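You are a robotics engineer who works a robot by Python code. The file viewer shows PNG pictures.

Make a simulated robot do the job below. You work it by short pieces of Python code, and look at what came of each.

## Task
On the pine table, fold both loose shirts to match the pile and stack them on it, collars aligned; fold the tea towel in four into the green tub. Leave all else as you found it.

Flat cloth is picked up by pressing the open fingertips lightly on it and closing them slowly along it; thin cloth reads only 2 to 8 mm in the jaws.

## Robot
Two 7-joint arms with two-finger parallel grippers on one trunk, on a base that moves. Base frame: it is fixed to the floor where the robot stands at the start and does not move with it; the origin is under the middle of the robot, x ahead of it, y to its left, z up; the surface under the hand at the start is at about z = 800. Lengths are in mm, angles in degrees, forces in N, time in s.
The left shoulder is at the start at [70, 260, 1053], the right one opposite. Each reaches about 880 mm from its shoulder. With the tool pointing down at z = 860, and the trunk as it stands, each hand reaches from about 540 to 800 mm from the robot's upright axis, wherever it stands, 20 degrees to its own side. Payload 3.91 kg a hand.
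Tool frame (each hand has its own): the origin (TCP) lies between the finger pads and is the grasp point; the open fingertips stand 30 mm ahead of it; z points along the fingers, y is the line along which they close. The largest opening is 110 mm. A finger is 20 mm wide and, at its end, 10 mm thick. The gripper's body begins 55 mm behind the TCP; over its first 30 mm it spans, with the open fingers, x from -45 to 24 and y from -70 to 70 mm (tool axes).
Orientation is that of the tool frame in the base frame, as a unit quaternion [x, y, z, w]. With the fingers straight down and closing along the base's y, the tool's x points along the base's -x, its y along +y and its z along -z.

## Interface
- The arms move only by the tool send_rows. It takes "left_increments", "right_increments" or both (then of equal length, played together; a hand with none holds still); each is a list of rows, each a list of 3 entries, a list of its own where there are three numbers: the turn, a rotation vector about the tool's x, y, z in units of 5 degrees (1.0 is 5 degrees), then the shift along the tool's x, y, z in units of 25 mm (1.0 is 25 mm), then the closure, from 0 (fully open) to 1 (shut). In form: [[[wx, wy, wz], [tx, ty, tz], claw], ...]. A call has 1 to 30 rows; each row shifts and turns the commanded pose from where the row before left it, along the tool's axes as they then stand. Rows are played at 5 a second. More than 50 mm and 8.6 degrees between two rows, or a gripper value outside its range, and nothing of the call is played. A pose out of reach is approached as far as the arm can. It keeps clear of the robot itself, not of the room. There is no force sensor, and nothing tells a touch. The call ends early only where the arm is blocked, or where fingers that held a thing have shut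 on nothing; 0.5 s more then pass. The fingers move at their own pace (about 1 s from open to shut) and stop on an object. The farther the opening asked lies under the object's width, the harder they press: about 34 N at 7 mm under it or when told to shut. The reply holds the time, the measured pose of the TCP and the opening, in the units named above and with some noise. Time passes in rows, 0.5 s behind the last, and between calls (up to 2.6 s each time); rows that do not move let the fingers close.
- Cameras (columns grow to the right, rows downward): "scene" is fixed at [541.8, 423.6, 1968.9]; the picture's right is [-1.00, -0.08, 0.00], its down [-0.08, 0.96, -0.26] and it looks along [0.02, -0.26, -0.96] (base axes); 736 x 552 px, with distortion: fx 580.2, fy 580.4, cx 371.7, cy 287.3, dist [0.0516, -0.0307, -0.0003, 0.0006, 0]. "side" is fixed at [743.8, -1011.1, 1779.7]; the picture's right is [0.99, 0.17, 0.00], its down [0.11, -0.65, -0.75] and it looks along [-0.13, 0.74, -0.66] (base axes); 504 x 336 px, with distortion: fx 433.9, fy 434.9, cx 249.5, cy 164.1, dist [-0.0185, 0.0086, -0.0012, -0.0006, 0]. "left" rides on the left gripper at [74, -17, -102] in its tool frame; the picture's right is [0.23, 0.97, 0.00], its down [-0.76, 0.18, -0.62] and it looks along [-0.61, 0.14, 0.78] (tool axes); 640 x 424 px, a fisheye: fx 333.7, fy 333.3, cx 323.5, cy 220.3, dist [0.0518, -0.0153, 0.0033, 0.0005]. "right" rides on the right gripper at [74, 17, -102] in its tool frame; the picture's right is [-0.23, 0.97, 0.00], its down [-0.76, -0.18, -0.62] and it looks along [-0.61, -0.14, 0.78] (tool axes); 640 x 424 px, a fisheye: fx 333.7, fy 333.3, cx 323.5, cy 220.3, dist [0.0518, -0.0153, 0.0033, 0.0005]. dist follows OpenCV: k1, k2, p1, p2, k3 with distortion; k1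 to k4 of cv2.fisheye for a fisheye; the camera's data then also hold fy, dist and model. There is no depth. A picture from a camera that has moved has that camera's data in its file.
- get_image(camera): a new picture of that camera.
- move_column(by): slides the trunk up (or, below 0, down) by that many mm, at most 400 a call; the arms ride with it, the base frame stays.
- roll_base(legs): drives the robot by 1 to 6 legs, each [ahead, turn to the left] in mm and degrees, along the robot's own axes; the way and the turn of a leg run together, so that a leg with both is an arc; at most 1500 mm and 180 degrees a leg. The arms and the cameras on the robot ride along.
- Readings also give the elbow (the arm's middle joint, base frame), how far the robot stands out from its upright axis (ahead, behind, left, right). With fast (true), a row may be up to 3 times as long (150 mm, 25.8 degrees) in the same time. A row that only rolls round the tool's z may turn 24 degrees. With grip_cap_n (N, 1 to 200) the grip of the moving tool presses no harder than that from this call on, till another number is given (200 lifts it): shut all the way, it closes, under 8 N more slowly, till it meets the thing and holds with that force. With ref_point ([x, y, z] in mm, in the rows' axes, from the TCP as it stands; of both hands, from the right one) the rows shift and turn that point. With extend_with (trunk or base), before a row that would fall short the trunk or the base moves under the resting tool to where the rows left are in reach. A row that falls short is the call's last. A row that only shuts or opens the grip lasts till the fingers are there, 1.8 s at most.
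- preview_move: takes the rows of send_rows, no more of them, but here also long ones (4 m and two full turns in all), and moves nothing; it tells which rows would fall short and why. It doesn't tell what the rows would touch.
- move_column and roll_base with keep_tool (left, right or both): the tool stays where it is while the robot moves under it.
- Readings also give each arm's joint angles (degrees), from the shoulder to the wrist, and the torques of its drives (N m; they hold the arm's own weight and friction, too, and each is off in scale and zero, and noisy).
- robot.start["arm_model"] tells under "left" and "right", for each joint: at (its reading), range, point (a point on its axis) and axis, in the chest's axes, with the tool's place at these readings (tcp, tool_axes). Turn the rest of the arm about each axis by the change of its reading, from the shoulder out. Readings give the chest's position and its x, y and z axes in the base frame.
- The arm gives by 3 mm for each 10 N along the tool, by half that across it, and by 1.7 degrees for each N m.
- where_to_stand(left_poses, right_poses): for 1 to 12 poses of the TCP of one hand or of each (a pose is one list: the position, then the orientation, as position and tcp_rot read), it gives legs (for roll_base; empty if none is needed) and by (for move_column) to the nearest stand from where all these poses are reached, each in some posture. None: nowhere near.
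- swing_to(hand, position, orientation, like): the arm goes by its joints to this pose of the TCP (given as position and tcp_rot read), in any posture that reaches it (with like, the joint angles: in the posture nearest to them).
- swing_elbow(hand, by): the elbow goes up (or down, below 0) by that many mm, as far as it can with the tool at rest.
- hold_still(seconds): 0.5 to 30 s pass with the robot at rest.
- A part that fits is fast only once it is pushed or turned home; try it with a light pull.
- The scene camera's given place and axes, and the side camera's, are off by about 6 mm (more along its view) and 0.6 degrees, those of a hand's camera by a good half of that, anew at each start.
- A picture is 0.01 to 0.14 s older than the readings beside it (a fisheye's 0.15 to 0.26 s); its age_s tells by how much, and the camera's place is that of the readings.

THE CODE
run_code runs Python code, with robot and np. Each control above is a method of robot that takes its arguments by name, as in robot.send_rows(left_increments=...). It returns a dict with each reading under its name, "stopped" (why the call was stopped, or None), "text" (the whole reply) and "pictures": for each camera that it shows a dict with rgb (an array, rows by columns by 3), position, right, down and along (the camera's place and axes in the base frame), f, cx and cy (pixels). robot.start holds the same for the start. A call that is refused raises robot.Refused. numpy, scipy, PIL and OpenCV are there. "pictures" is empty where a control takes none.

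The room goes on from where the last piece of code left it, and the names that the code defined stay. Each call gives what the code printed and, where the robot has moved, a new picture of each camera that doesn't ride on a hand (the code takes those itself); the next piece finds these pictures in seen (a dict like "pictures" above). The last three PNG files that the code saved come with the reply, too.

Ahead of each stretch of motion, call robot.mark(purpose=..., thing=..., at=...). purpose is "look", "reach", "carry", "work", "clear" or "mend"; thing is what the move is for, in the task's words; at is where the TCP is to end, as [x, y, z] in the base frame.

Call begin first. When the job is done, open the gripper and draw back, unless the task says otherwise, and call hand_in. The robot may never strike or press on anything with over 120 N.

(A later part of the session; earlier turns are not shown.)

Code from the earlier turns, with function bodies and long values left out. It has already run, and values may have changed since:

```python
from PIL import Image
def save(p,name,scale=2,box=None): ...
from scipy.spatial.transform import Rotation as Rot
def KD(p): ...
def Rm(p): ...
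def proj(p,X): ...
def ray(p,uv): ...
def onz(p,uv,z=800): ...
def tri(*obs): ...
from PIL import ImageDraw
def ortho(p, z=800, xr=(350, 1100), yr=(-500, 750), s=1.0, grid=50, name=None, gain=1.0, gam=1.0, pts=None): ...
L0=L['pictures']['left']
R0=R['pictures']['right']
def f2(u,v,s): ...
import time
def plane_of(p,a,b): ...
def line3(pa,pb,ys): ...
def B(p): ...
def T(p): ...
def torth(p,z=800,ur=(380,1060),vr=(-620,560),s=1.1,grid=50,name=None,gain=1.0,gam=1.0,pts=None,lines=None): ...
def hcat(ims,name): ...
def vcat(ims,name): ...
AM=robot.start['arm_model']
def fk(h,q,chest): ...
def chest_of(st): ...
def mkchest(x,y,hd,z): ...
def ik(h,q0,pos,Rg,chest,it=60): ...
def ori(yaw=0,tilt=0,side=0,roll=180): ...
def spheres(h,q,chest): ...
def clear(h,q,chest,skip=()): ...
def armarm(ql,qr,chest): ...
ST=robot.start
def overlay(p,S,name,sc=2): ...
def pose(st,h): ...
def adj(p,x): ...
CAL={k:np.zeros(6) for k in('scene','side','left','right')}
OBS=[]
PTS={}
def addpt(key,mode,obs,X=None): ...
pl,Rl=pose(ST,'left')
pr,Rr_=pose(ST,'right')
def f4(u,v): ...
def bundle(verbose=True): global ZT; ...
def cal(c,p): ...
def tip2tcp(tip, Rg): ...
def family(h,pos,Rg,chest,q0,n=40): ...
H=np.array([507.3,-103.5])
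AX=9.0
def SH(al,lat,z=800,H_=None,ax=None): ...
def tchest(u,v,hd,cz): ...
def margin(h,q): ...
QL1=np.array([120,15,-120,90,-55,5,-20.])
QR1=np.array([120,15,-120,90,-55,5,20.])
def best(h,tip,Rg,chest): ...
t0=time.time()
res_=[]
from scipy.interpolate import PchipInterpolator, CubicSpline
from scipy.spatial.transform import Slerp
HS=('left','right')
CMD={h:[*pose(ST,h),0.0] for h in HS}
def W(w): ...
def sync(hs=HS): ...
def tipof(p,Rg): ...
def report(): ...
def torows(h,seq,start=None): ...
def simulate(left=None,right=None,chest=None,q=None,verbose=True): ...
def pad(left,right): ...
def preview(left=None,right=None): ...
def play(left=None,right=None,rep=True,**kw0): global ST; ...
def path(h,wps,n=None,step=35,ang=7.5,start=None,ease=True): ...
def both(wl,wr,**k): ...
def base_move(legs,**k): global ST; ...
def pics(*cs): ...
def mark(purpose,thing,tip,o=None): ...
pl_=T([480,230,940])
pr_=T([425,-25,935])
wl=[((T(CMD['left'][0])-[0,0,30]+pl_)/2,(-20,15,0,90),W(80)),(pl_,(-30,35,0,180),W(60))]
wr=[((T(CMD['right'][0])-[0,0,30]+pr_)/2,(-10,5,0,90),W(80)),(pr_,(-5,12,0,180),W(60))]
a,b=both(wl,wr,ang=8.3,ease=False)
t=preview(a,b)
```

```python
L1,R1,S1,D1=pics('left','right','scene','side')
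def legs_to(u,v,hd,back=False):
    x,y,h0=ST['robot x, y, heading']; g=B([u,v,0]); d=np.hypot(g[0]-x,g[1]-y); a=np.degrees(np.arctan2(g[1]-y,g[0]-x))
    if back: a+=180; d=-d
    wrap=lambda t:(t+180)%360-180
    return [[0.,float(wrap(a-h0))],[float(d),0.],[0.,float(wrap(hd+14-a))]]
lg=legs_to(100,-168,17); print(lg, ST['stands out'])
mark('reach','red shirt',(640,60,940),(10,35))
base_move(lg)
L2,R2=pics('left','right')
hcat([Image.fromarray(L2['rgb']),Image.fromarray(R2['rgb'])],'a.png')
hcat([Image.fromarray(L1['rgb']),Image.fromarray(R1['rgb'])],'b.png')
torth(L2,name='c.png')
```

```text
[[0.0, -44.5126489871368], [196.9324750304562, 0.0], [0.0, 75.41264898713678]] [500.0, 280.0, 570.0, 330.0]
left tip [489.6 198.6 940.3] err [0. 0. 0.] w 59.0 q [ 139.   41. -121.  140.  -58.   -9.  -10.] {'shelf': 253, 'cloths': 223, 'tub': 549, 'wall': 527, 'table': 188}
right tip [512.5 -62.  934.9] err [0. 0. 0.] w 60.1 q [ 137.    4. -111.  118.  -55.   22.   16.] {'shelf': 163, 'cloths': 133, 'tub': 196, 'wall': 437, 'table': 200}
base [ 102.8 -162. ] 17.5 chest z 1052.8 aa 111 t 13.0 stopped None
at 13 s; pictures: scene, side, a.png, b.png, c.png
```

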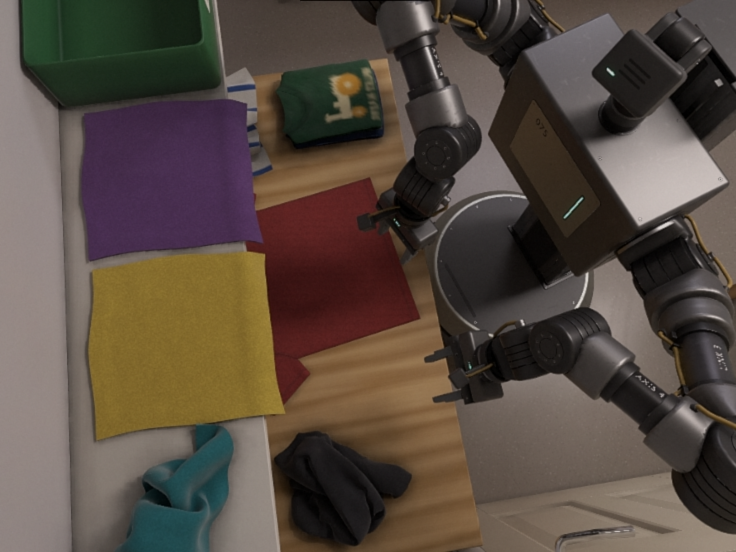

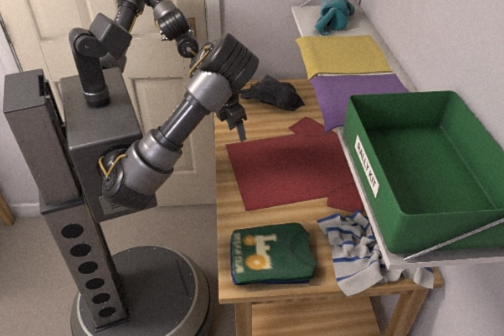

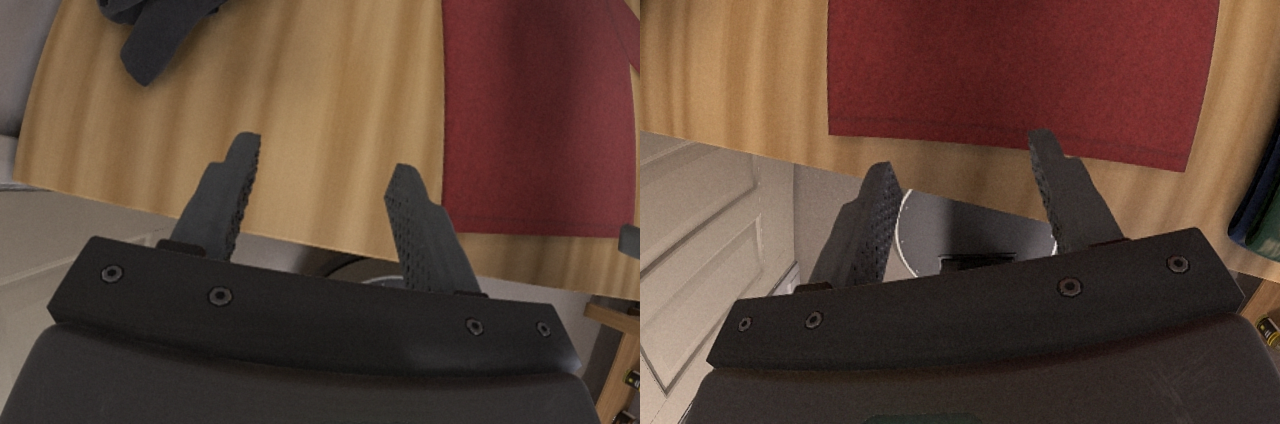

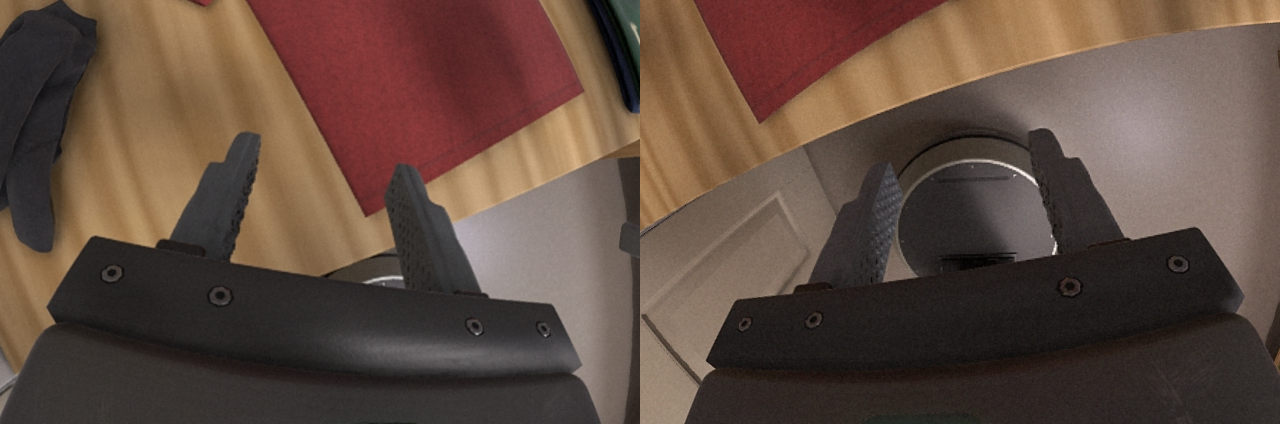

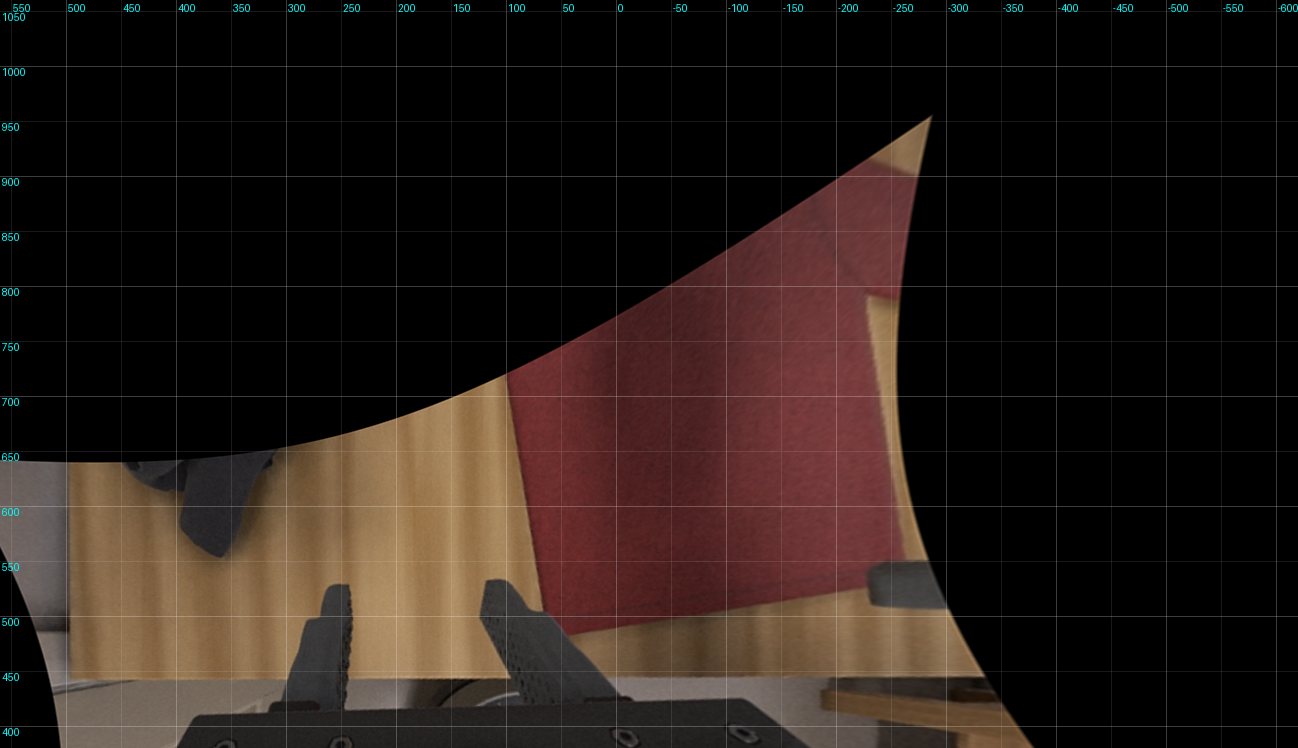

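```python
wl=[((640,185,925),(-10,45,0),W(50)),((745,172,900),(-10,52,0),W(40))]
wr=[(SH(18,145,860),(9+12,15,0),W(40))]
a,b=both(wl,wr); simulate(a,b); t=preview(a,b)
if t=='every row is in reach':
    mark('reach','red shirt',(745,172,900),(-10,52)); play(a,b)
    L3,R3=pics('left','right')
    hcat([Image.fromarray(L3['rgb']),Image.fromarray(R3['rgb'])],'a.png')
    torth(L3,ur=(600,1060),vr=(-400,400),s=1.7,name='c.png')
```

```text
n 9 {'l.shelf': (53, 8), 'l.cloths': (29, 8), 'l.marg': (7, 0), 'r.marg': (8, 8)} {'left': array([ 111.,   29., -118.,   97.,  -30.,  -17.,  -52.]), 'right': array([ 128.,  -15., -114.,  102.,  -55.,   15.,   24.])}
preview: every row is in reach
left tip [745.7 171.  900.1] err [ 0.6 -1.   0.1] w 39.0 q [ 111.   30. -118.   97.  -30.  -17.  -52.] {'shelf': 53, 'cloths': 29, 'tub': 464, 'wall': 292, 'table': 127}
right tip [503.4  42.4 860.1] err [ 1.1 -0.2  0.1] w 39.0 q [ 127.  -14. -114.  102.  -56.   15.   23.] {'shelf': 194, 'cloths': 165, 'tub': 224, 'wall': 452, 'table': 124}
base [ 102.9 -162. ] 17.5 chest z 1052.7 aa 81 t 15.8 stopped None
at 16 s; pictures: scene, side, a.png, c.png
```

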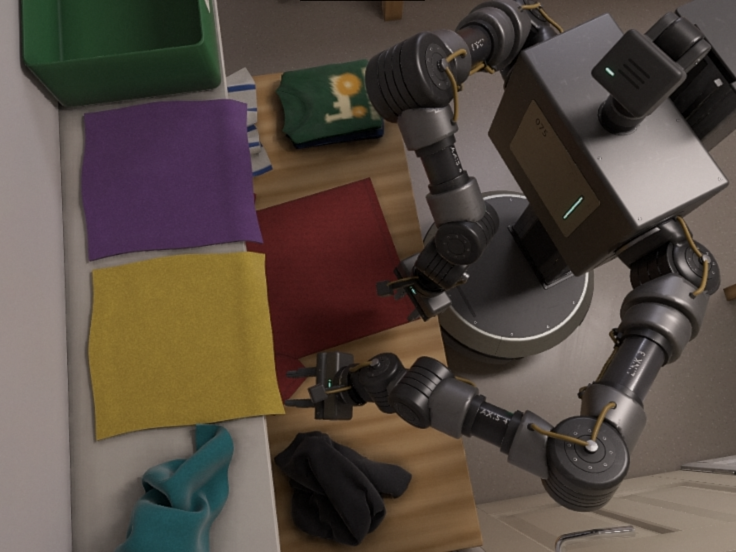

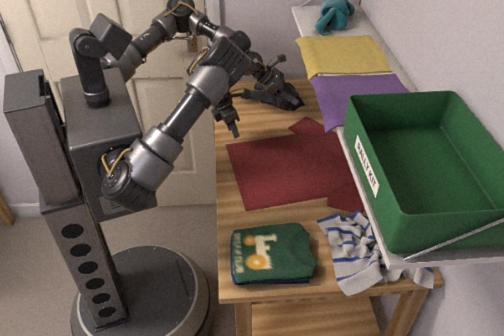

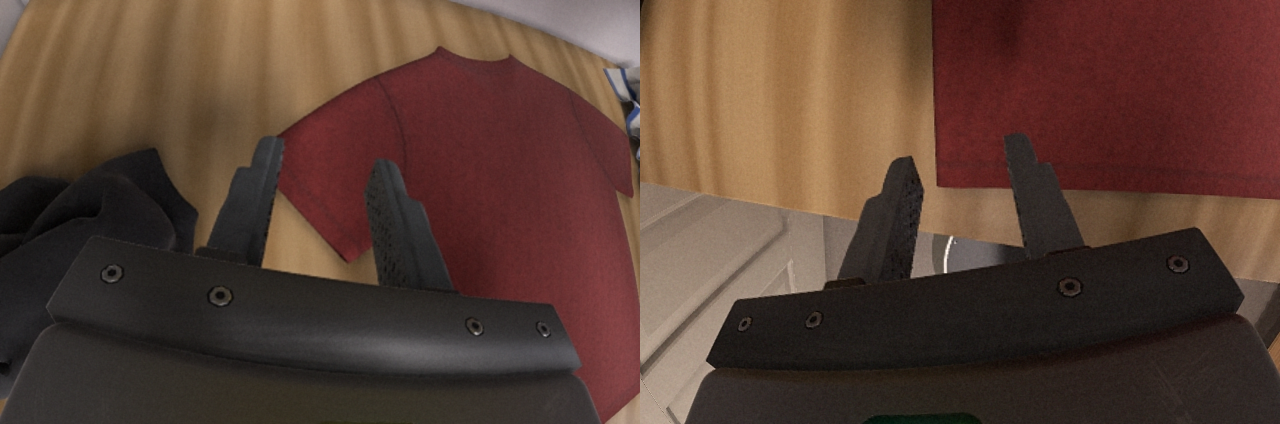

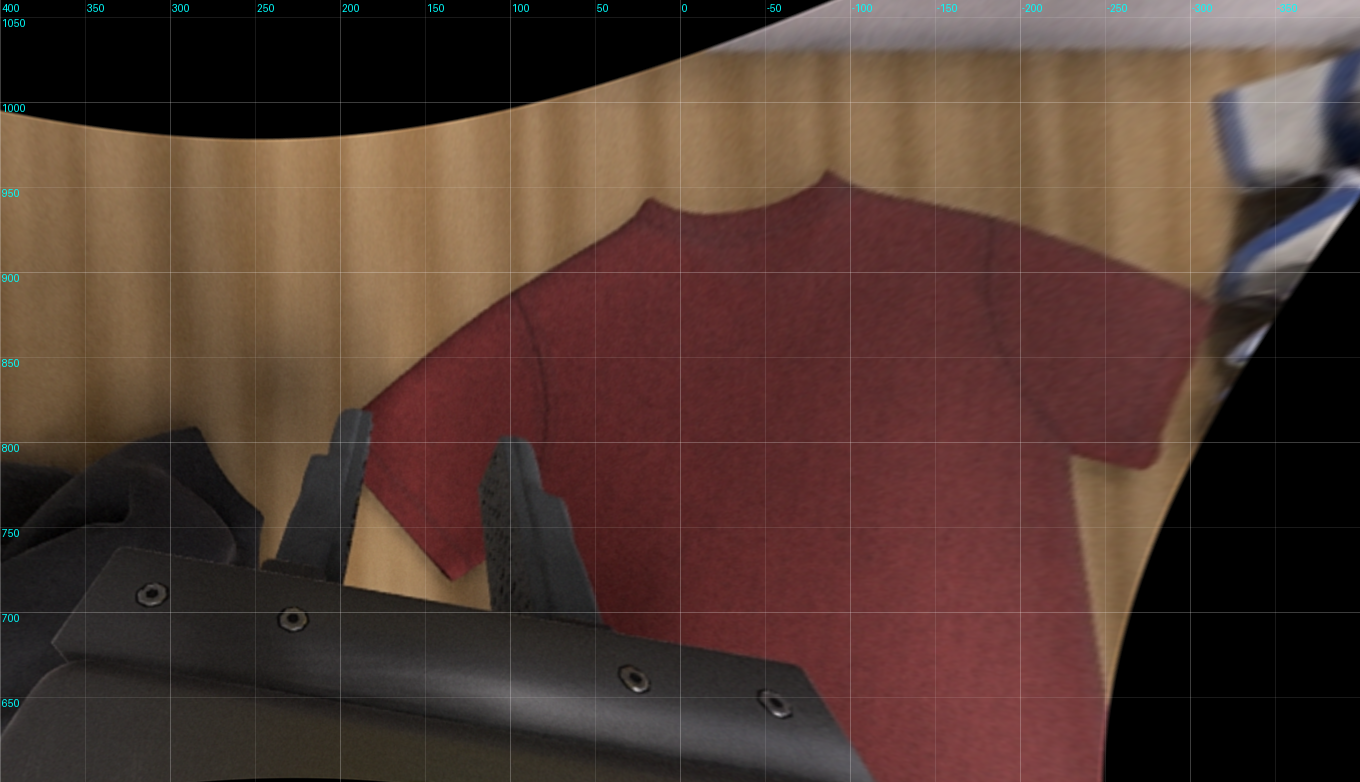

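```python
def raw(c,p):
    # undo cal
    x=CAL[c]; R2=Rm(p); Rc=Rot.from_rotvec(np.radians(x[3:6])).as_matrix().T@R2
    o=dict(p); o['position']=p['position']-x[:3]@Rc; o['right'],o['down'],o['along']=Rc; return o
def crops(items,name,r=12,sc=10):
    ims=[]
    for p,uv in items:
        u,v=int(round(uv[0])),int(round(uv[1]))
        I=Image.fromarray(p['rgb']).crop((u-r,v-r,u+r+1,v+r+1)).resize(((2*r+1)*sc,)*2,Image.BICUBIC); d=ImageDraw.Draw(I)
        x=(uv[0]-u+r+.5)*sc;y=(uv[1]-v+r+.5)*sc; d.ellipse([x-3,y-3,x+3,y+3],outline=(0,255,0)); d.text((2,2),'%.1f %.1f'%tuple(uv),fill=(255,255,255)); ims.append(I)
    rows=[ims[i:i+5] for i in range(0,len(ims),5)]; w=ims[0].width
    o=Image.new('RGB',(5*w,len(rows)*w))
    for j,rw in enumerate(rows):
        for i,I in enumerate(rw): o.paste(I,(i*w,j*w))
    o.save(name)
items=[('left',L1,'hl'),('left',L1,'hr'),('right',R1,'hl'),('right',R2,'hl'),('right',R2,'hr'),('right',R3,'hl'),('left',L3,'sl'),('left',L0,'sl'),('right',R0,'hl'),('scene',S1,'hr')]
crops([(p if p is not L0 and p is not R0 else cal(c,p),proj(p if p is not L0 and p is not R0 else cal(c,p),PTS[k][0])[0]) for c,p,k in items],'a.png')
```

```text
at 16 s; pictures: a.png
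```

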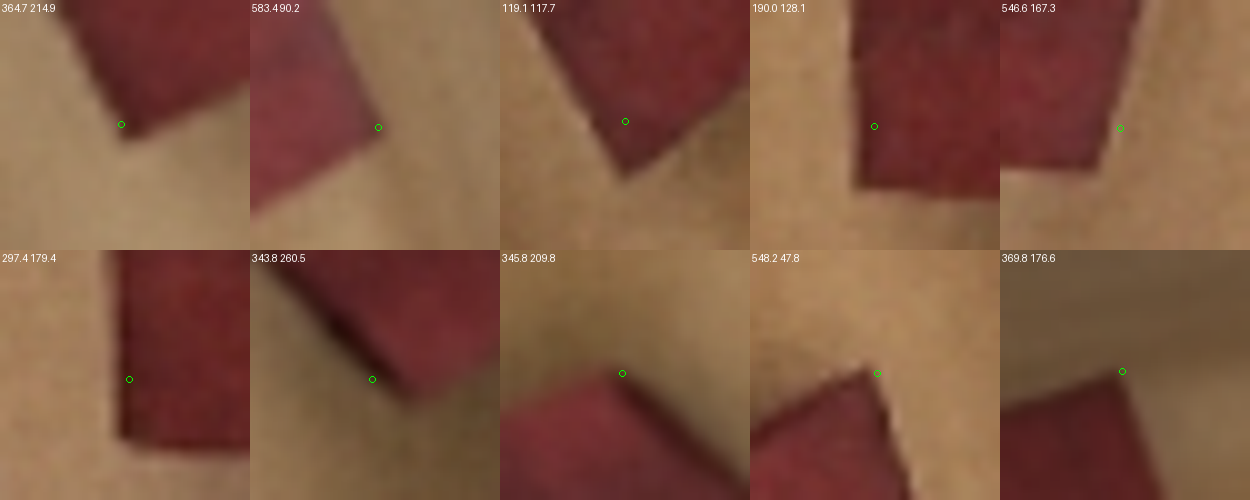

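```python
new=[('left',L1,'hl',(365.3,216.9)),('left',L1,'hr',(583.7,91.0)),('right',R1,'hl',(119.0,123.9)),('right',R2,'hl',(188.0,134.4)),('right',R2,'hr',(544.2,171.9)),('right',R3,'hl',(296.2,185.8)),('left',L3,'sl',(347.7,263.3))]
for c,p,k,uv in new: OBS.append((c,raw(c,p),np.array(uv),k))
OBS[:]=[(c,p,(np.array([344.4,209.3]) if (p is L0 and k=='sl') else np.array([547.7,46.9]) if (p is R0 and k=='hl') else uv),k) for c,p,uv,k in OBS]
FING=[o for o in OBS if o[3][:-1] in('left','right')]
OBS[:]=[o for o in OBS if o[3][:-1] not in('left','right')]
bundle()
for c,p,uv,k in FING:
    q,Rq=(pl,Rl) if c=='left' else (pr,Rr_)
    pp=cal(c,p); d=Rq.T@ray(pp,[uv])[0]; o=Rq.T@(pp['position']-q); print(k,o+d*(30-o[2])/d[2])
```

```text
scene [0.64, 1.9, -1.42, 0.62, -0.55, -0.14]
side [-0.56, -1.07, 5.19, -0.15, 0.02, -0.36]
left [-0.81, 1.01, 3.42, 0.09, 0.08, -0.31]
right [1.59, 1.75, 2.39, 0.16, 0.18, -0.07]
ZT 802.401587806028 rms 0.47107156081534085
[('side', 'tc', [-0.2, -1.6]), ('right', 'tc', [-0.5, 1.3])]
tc [ 441.2 -552.   801.2]
hr [ 530.2 -266.3  802.5]
hl [478.8  61.4 802.4]
sl [717.2 135.6 803. ]
sl2 [796.6 204.6 802.5]
ap [737.  101.9 802.5]
y1 [ 737.8  225.6 1113.2]
y2 [ 999.5  218.5 1121.9]
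p2 [ 997.   -46.9 1121.8]
w1 [ 542.5 -477.8  835.3]
left0 [ 10.2 -56.5  30. ]
left1 [ -9.5 -56.2  30. ]
left2 [10.2 56.  30. ]
left3 [-8.7 56.1 30. ]
right0 [ 10.7 -56.2  30. ]
right1 [ -7.1 -55.7  30. ]
right2 [10.5 56.  30. ]
right3 [-8.9 56.1 30. ]
at 16 s; pictures: none, as the robot has not moved
```

```python
H=(PTS['hl'][0]+PTS['hr'][0])/2; H=T(H)[:2]; print(H)
wl=[(SH(322,222,835),(9-14,47,0),W(36)),(SH(328,223,812),(9-14,45,0),W(36))]
wr=[(SH(15,141,830),(9+8,12,0),W(36)),(SH(15,141,812),(9+8,10,0),W(36))]
a,b=both(wl,wr,step=25)
a+=path('left',[(SH(328,223,800),(9-14,45,0),None)],n=3,start=a[-1]); b+=path('right',[(SH(15,141,800),(9+8,10,0),None)],n=3,start=b[-1])
simulate(a,b); t=preview(a,b)
if t=='every row is in reach':
    tq0={h:np.array(ST[h+'_joint torques']) for h in HS}
    mark('reach','red shirt',SH(328,223,800),(-5,45)); play(a,b)
    for h in HS: print(tq0[h],ST[h+'_joint torques'])
    L4,R4=pics('left','right')
    hcat([Image.fromarray(L4['rgb']),Image.fromarray(R4['rgb'])],'a.png')
```

```text
[ 504.5 -102.5]
n 8 {'l.shelf': (50, 0), 'l.cloths': (32, 0), 'l.table': (37, 7), 'l.marg': (27, 4), 'r.table': (66, 7), 'r.marg': (7, 3)} {'left': array([ 101.,   18., -120.,   78.,  -31.,  -13.,  -51.]), 'right': array([ 119.,  -16., -117.,  100.,  -55.,   13.,   26.])}
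preview: every row is in reach
left tip [793.8 167.7 802.4] err [ 0.1 -1.4  2.3] w 35.9 q [ 101.   18. -120.   78.  -31.  -13.  -51.] {'shelf': 112, 'cloths': 84, 'tub': 476, 'wall': 241, 'table': 39}
right tip [498.1  38.8 801.9] err [ 0.8 -0.3  1.9] w 35.9 q [ 120.  -16. -118.  100.  -54.   14.   26.] {'shelf': 189, 'cloths': 160, 'tub': 217, 'wall': 446, 'table': 68}
base [ 102.9 -162. ] 17.5 chest z 1053.7 aa 87 t 17.8 stopped None
[20.2 -0.   9.5 -5.   1.2 -0.3  0.1] [19.86, 0.86, 6.72, -4.08, 0.58, -0.18, 0.03]
[18.6  5.2  3.9 -1.9 -0.3  0.   0.1] [16.43, 2.27, 3.19, -1.21, -0.08, 0.37, 0.14]
at 18 s; pictures: scene, side, a.png
```

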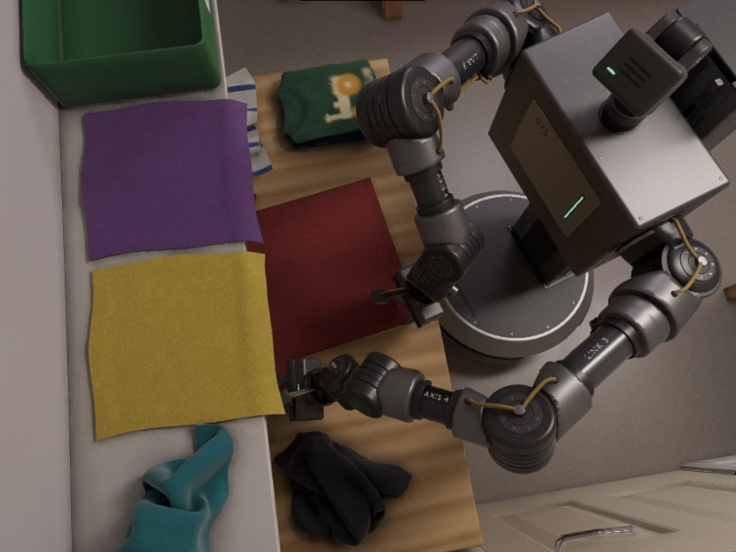

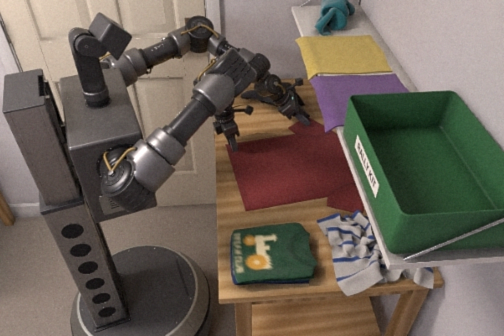

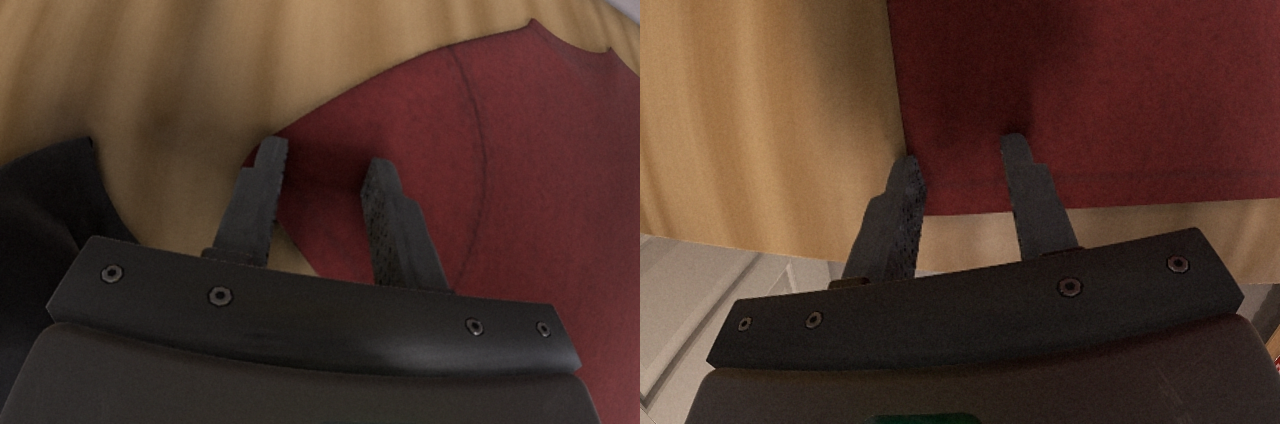

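```python
def pinch(h,shift,n=6,w0=None,dz=0,extra=2):
    p,Rg,c=CMD[h]; shift=B([shift[0],shift[1],dz]); seq=[]
    w0=110*(1-c)
    for i in range(1,n+1):
        t=i/n; seq.append((p+shift*t,Rg,W(w0+(6-w0)*t) if i<n else 1.0))
    return seq+[seq[-1]]*extra
def ydir(h,sign):  # horizontal closing direction in table frame, with v-component sign
    d=T(CMD[h][1][:,1])[:2]; d/=np.linalg.norm(d); return d*np.sign(d[1])*sign
mark('work','red shirt',SH(324,208,800),(-5,45))
play(pinch('left',ydir('left',-1)*15),pinch('right',ydir('right',-1)*15))
L5,R5=pics('left','right')
hcat([Image.fromarray(L5['rgb']),Image.fromarray(R5['rgb'])],'a.png')
```

```text
left tip [792.5 153.5 802.4] err [ 0.2 -0.6  2.4] w 2.3 q [ 101.   17. -120.   79.  -32.  -14.  -50.] {'shelf': 111, 'cloths': 83, 'tub': 463, 'wall': 242, 'table': 39}
right tip [501.7  25.6 802.2] err [-0.1  0.6  2.2] w 4.2 q [ 120.  -14. -118.  102.  -54.   12.   26.] {'shelf': 182, 'cloths': 153, 'tub': 204, 'wall': 438, 'table': 68}
base [ 102.8 -162. ] 17.5 chest z 1053.6 aa 84 t 19.5 stopped None
at 20 s; pictures: scene, side, a.png
```

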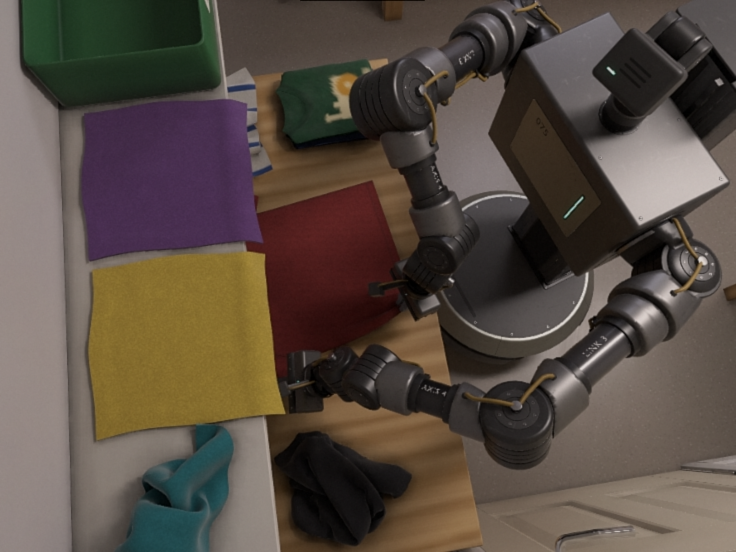

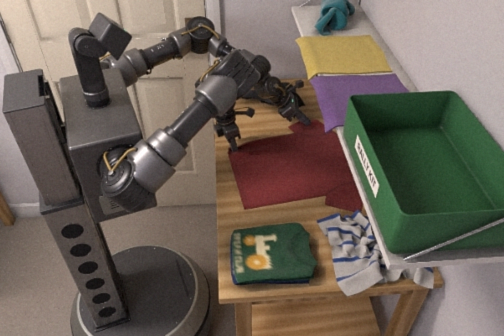

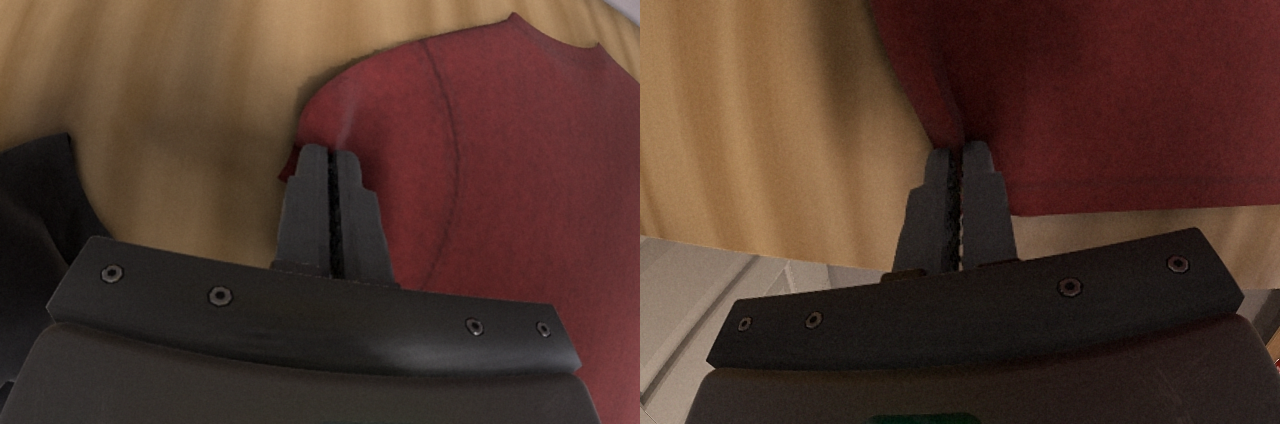

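```python
S5,D5=pics('scene','side')
out=[SH(0,166),SH(264,166),SH(247,202),SH(337,258),SH(409,137),SH(450,51),SH(450,-51),SH(409,-137),SH(337,-258),SH(247,-202),SH(264,-166),SH(0,-166),SH(0,166)]
kw=dict(z=802,ur=(420,1000),vr=(-360,260),s=1.1,lines=[out])
hcat([torth(S5,**kw),torth(D5,**kw)],'a.png');hcat([torth(L5,**kw),torth(R5,**kw)],'b.png')
```

```text
at 20 s; pictures: a.png, b.png
```

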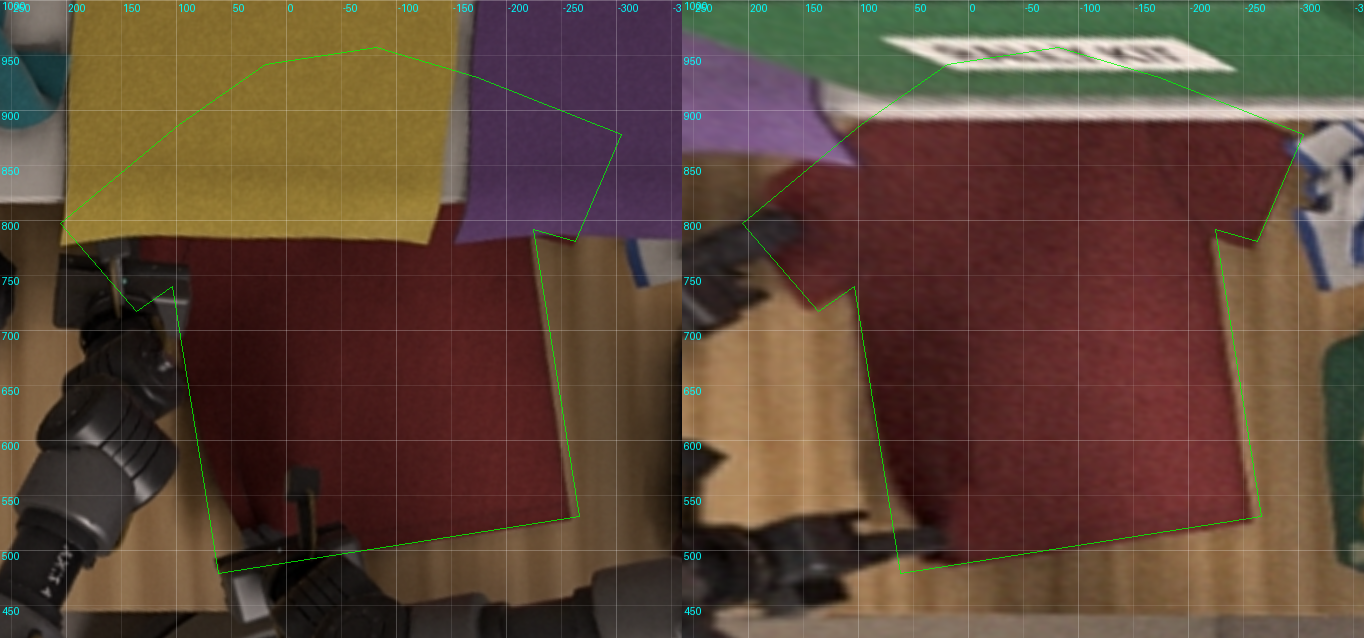

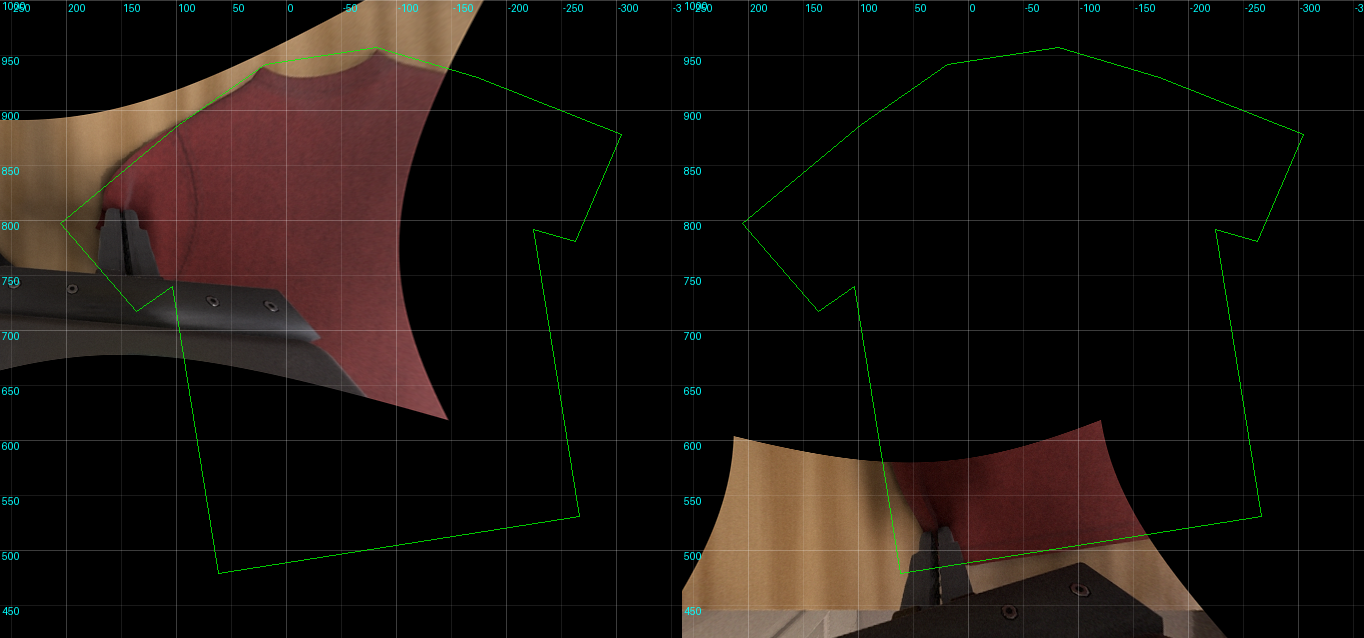

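```python
H=np.array([501.,-93]);AX=8.0
def toSH(p,H_=None,ax=None):
    H_=H if H_ is None else H_; a=np.radians(AX if ax is None else ax); d=np.array(p[:2])-H_
    return np.array([d[0]*np.cos(a)+d[1]*np.sin(a),-d[0]*np.sin(a)+d[1]*np.cos(a)])
print(toSH([792.5,153.5]),toSH([501.7,25.6]))
wl=[(SH(323,188,845),(-7,48,0),None),(SH(323,140,885),(-10,50,0),None),(SH(323,70,895),(-13,52,0),None),(SH(323,5,868),(-16,50,0),None),(SH(323,-28,818),(-17,46,0),None)]
wr=[(SH(17,108,825),(15,12,0),None),(SH(17,88,846),(13,14,8),None),(SH(17,62,850),(11,16,18),None),(SH(17,46,838),(9,18,28),None),(SH(17,52,814),(8,18,35),None)]
a,b=both(wl,wr,step=22); simulate(a,b); t=preview(a,b)
```

```text
[323.  203.5] [ 17.2 117.3]
n 17 {'l.shelf': (25, 8), 'l.cloths': (22, 8), 'l.table': (49, 0), 'l.marg': (15, 16), 'r.cloths': (60, 16), 'r.table': (30, 16), 'r.marg': (8, 15)} {'left': array([ 100.,   -8., -116.,   63.,  -34.,  -10.,  -48.]), 'right': array([ 111.,   15., -117.,  136.,  -42.,  -34.,   35.])}
preview: every row is in reach
at 20 s; pictures: scene, side
```

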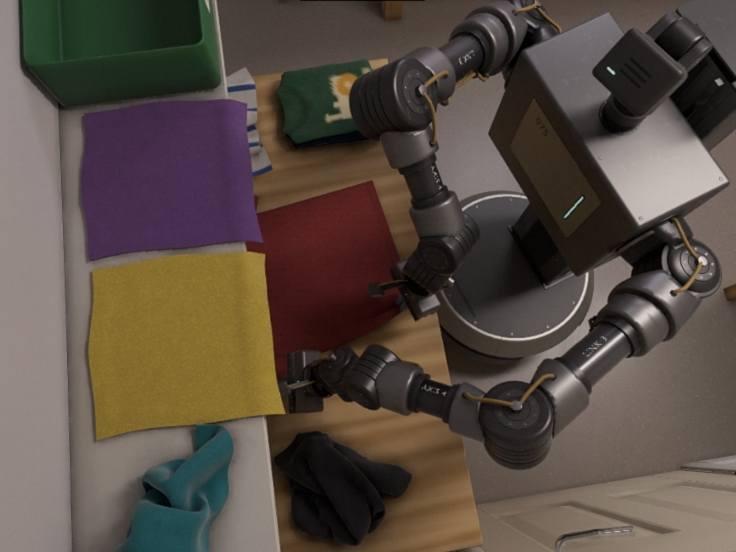

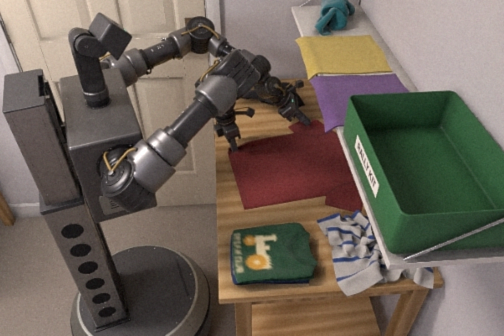

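```python
wl=[(SH(323,188,843),(-7,47,0),None),(SH(323,140,878),(-10,47,0),None),(SH(323,70,886),(-13,48,0),None),(SH(323,5,862),(-16,48,0),None),(SH(323,-28,818),(-17,46,0),None)]
a,b=both(wl,wr,step=22); simulate(a,b)
mark('work','red shirt',SH(323,-28,818),(-17,46))
play(a,b)
def look(kw=None,hands=True,z=805):
    global Lx,Rx,Sx,Dx
    Lx,Rx,Sx,Dx=pics('left','right','scene','side')
    kw=kw or dict(ur=(420,1000),vr=(-360,260),s=1.1)
    hcat([Image.fromarray(Lx['rgb']),Image.fromarray(Rx['rgb'])],'a.png')
    hcat([torth(Sx,z,**kw),torth(Dx,z,**kw)],'b.png')
    if hands: hcat([torth(Lx,z,**kw),torth(Rx,z,**kw)],'c.png')
look()
```

```text
n 17 {'l.shelf': (31, 8), 'l.cloths': (28, 8), 'l.table': (49, 0), 'l.marg': (15, 16), 'r.cloths': (60, 16), 'r.table': (30, 16), 'r.marg': (8, 15)} {'left': array([ 100.,   -8., -116.,   63.,  -34.,   -9.,  -48.]), 'right': array([ 111.,   15., -117.,  136.,  -42.,  -34.,   35.])}
left tip [824.5 -76.8 818.2] err [-0.3 -0.8  0.2] w 2.1 q [  99.   -8. -115.   63.  -35.  -10.  -49.] {'shelf': 73, 'cloths': 46, 'tub': 269, 'wall': 210, 'table': 54}
right tip [511.1 -39.4 813.5] err [ 0.3 -0.2 -0.5] w 3.9 q [ 111.   15. -116.  136.  -43.  -35.   35.] {'shelf': 80, 'cloths': 59, 'tub': 78, 'wall': 348, 'table': 30}
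base [ 102.8 -162. ] 17.5 chest z 1053.2 aa 88 t 23.4 stopped None
at 24 s; pictures: scene, side, a.png, b.png, c.png
```

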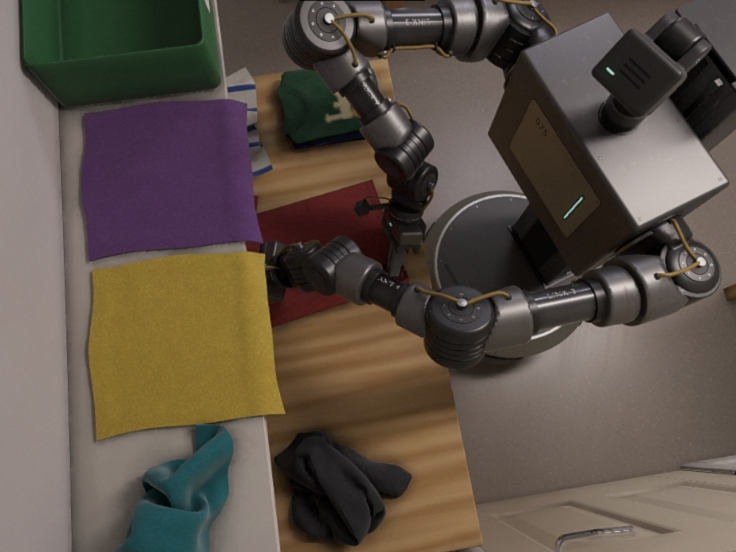

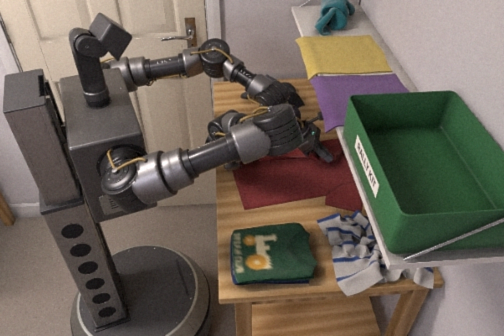

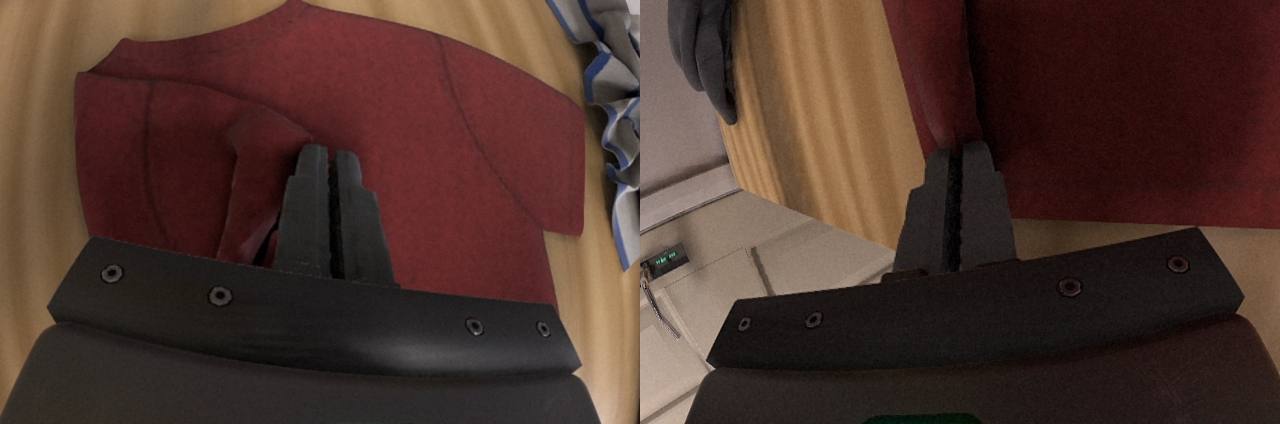

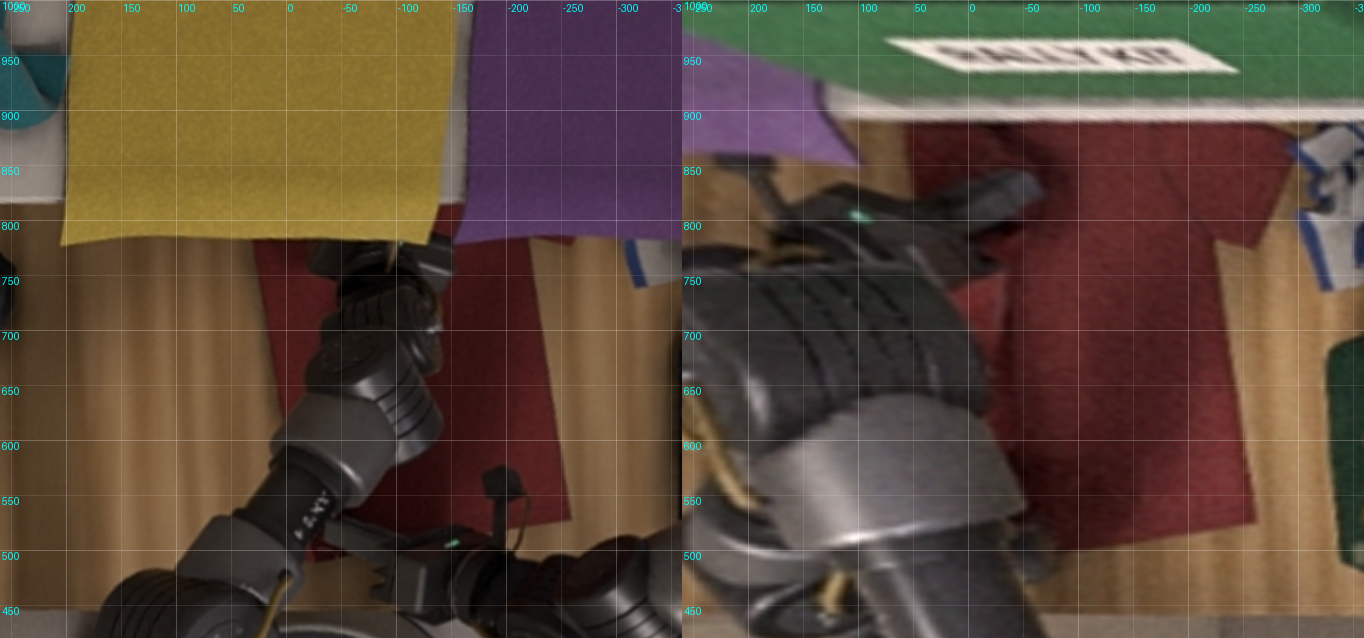

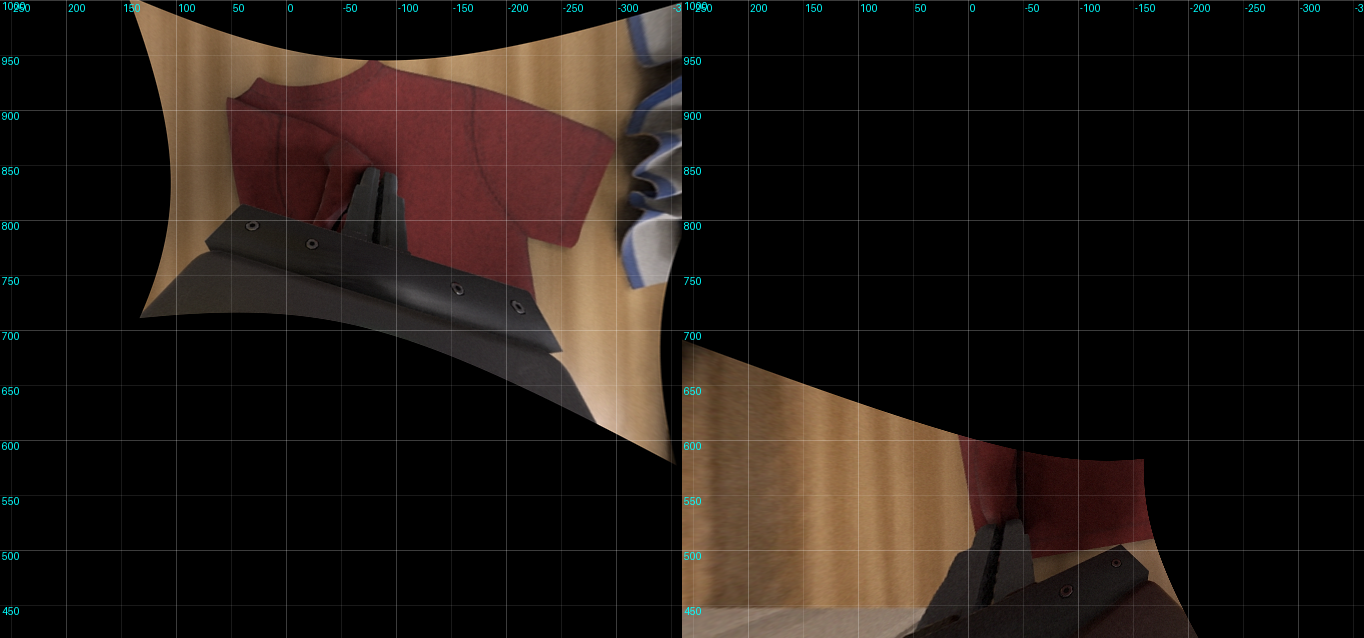

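```python
wl=[(SH(323,-42,812),(-17,46,0),W(32)),(SH(323,-70,812),(-19,46,0),W(36)),(SH(318,-85,835),(-21,46,0),W(36))]
wr=[(SH(17,42,812),(8,17,30),W(30)),(SH(17,14,812),(8,14,18),W(36)),(SH(17,-5,835),(8,12,8),W(36))]
a,b=both(wl,wr,step=10); simulate(a,b); t=preview(a,b)
if t=='every row is in reach':
    mark('clear','red shirt',SH(318,-85,835),(-21,46)); play(a,b); look()
```

```text
n 9 {'l.shelf': (64, 8), 'l.cloths': (35, 8), 'l.table': (47, 2), 'l.marg': (8, 7), 'r.cloths': (64, 0), 'r.table': (34, 0), 'r.marg': (9, 0), 'aa': (26, 8)} {'left': array([ 100.,  -15., -114.,   56.,  -36.,   -5.,  -51.]), 'right': array([ 124.,    8., -117.,  129.,  -54.,   -0.,   38.])}
preview: every row is in reach
left tip [ 827.6 -134.1  835.4] err [-0.1 -1.3  0.5] w 36.4 q [ 101.  -15. -115.   56.  -35.   -5.  -50.] {'shelf': 64, 'cloths': 35, 'tub': 218, 'wall': 206, 'table': 71}
right tip [519.2 -95.9 835.1] err [ 0.8 -0.3  0.1] w 36.4 q [ 124.    8. -117.  129.  -53.   -0.   37.] {'shelf': 156, 'cloths': 131, 'tub': 124, 'wall': 394, 'table': 93}
base [ 102.8 -162. ] 17.5 chest z 1052.7 aa 25 t 28.5 stopped None
at 29 s; pictures: scene, side, a.png, b.png, c.png
```

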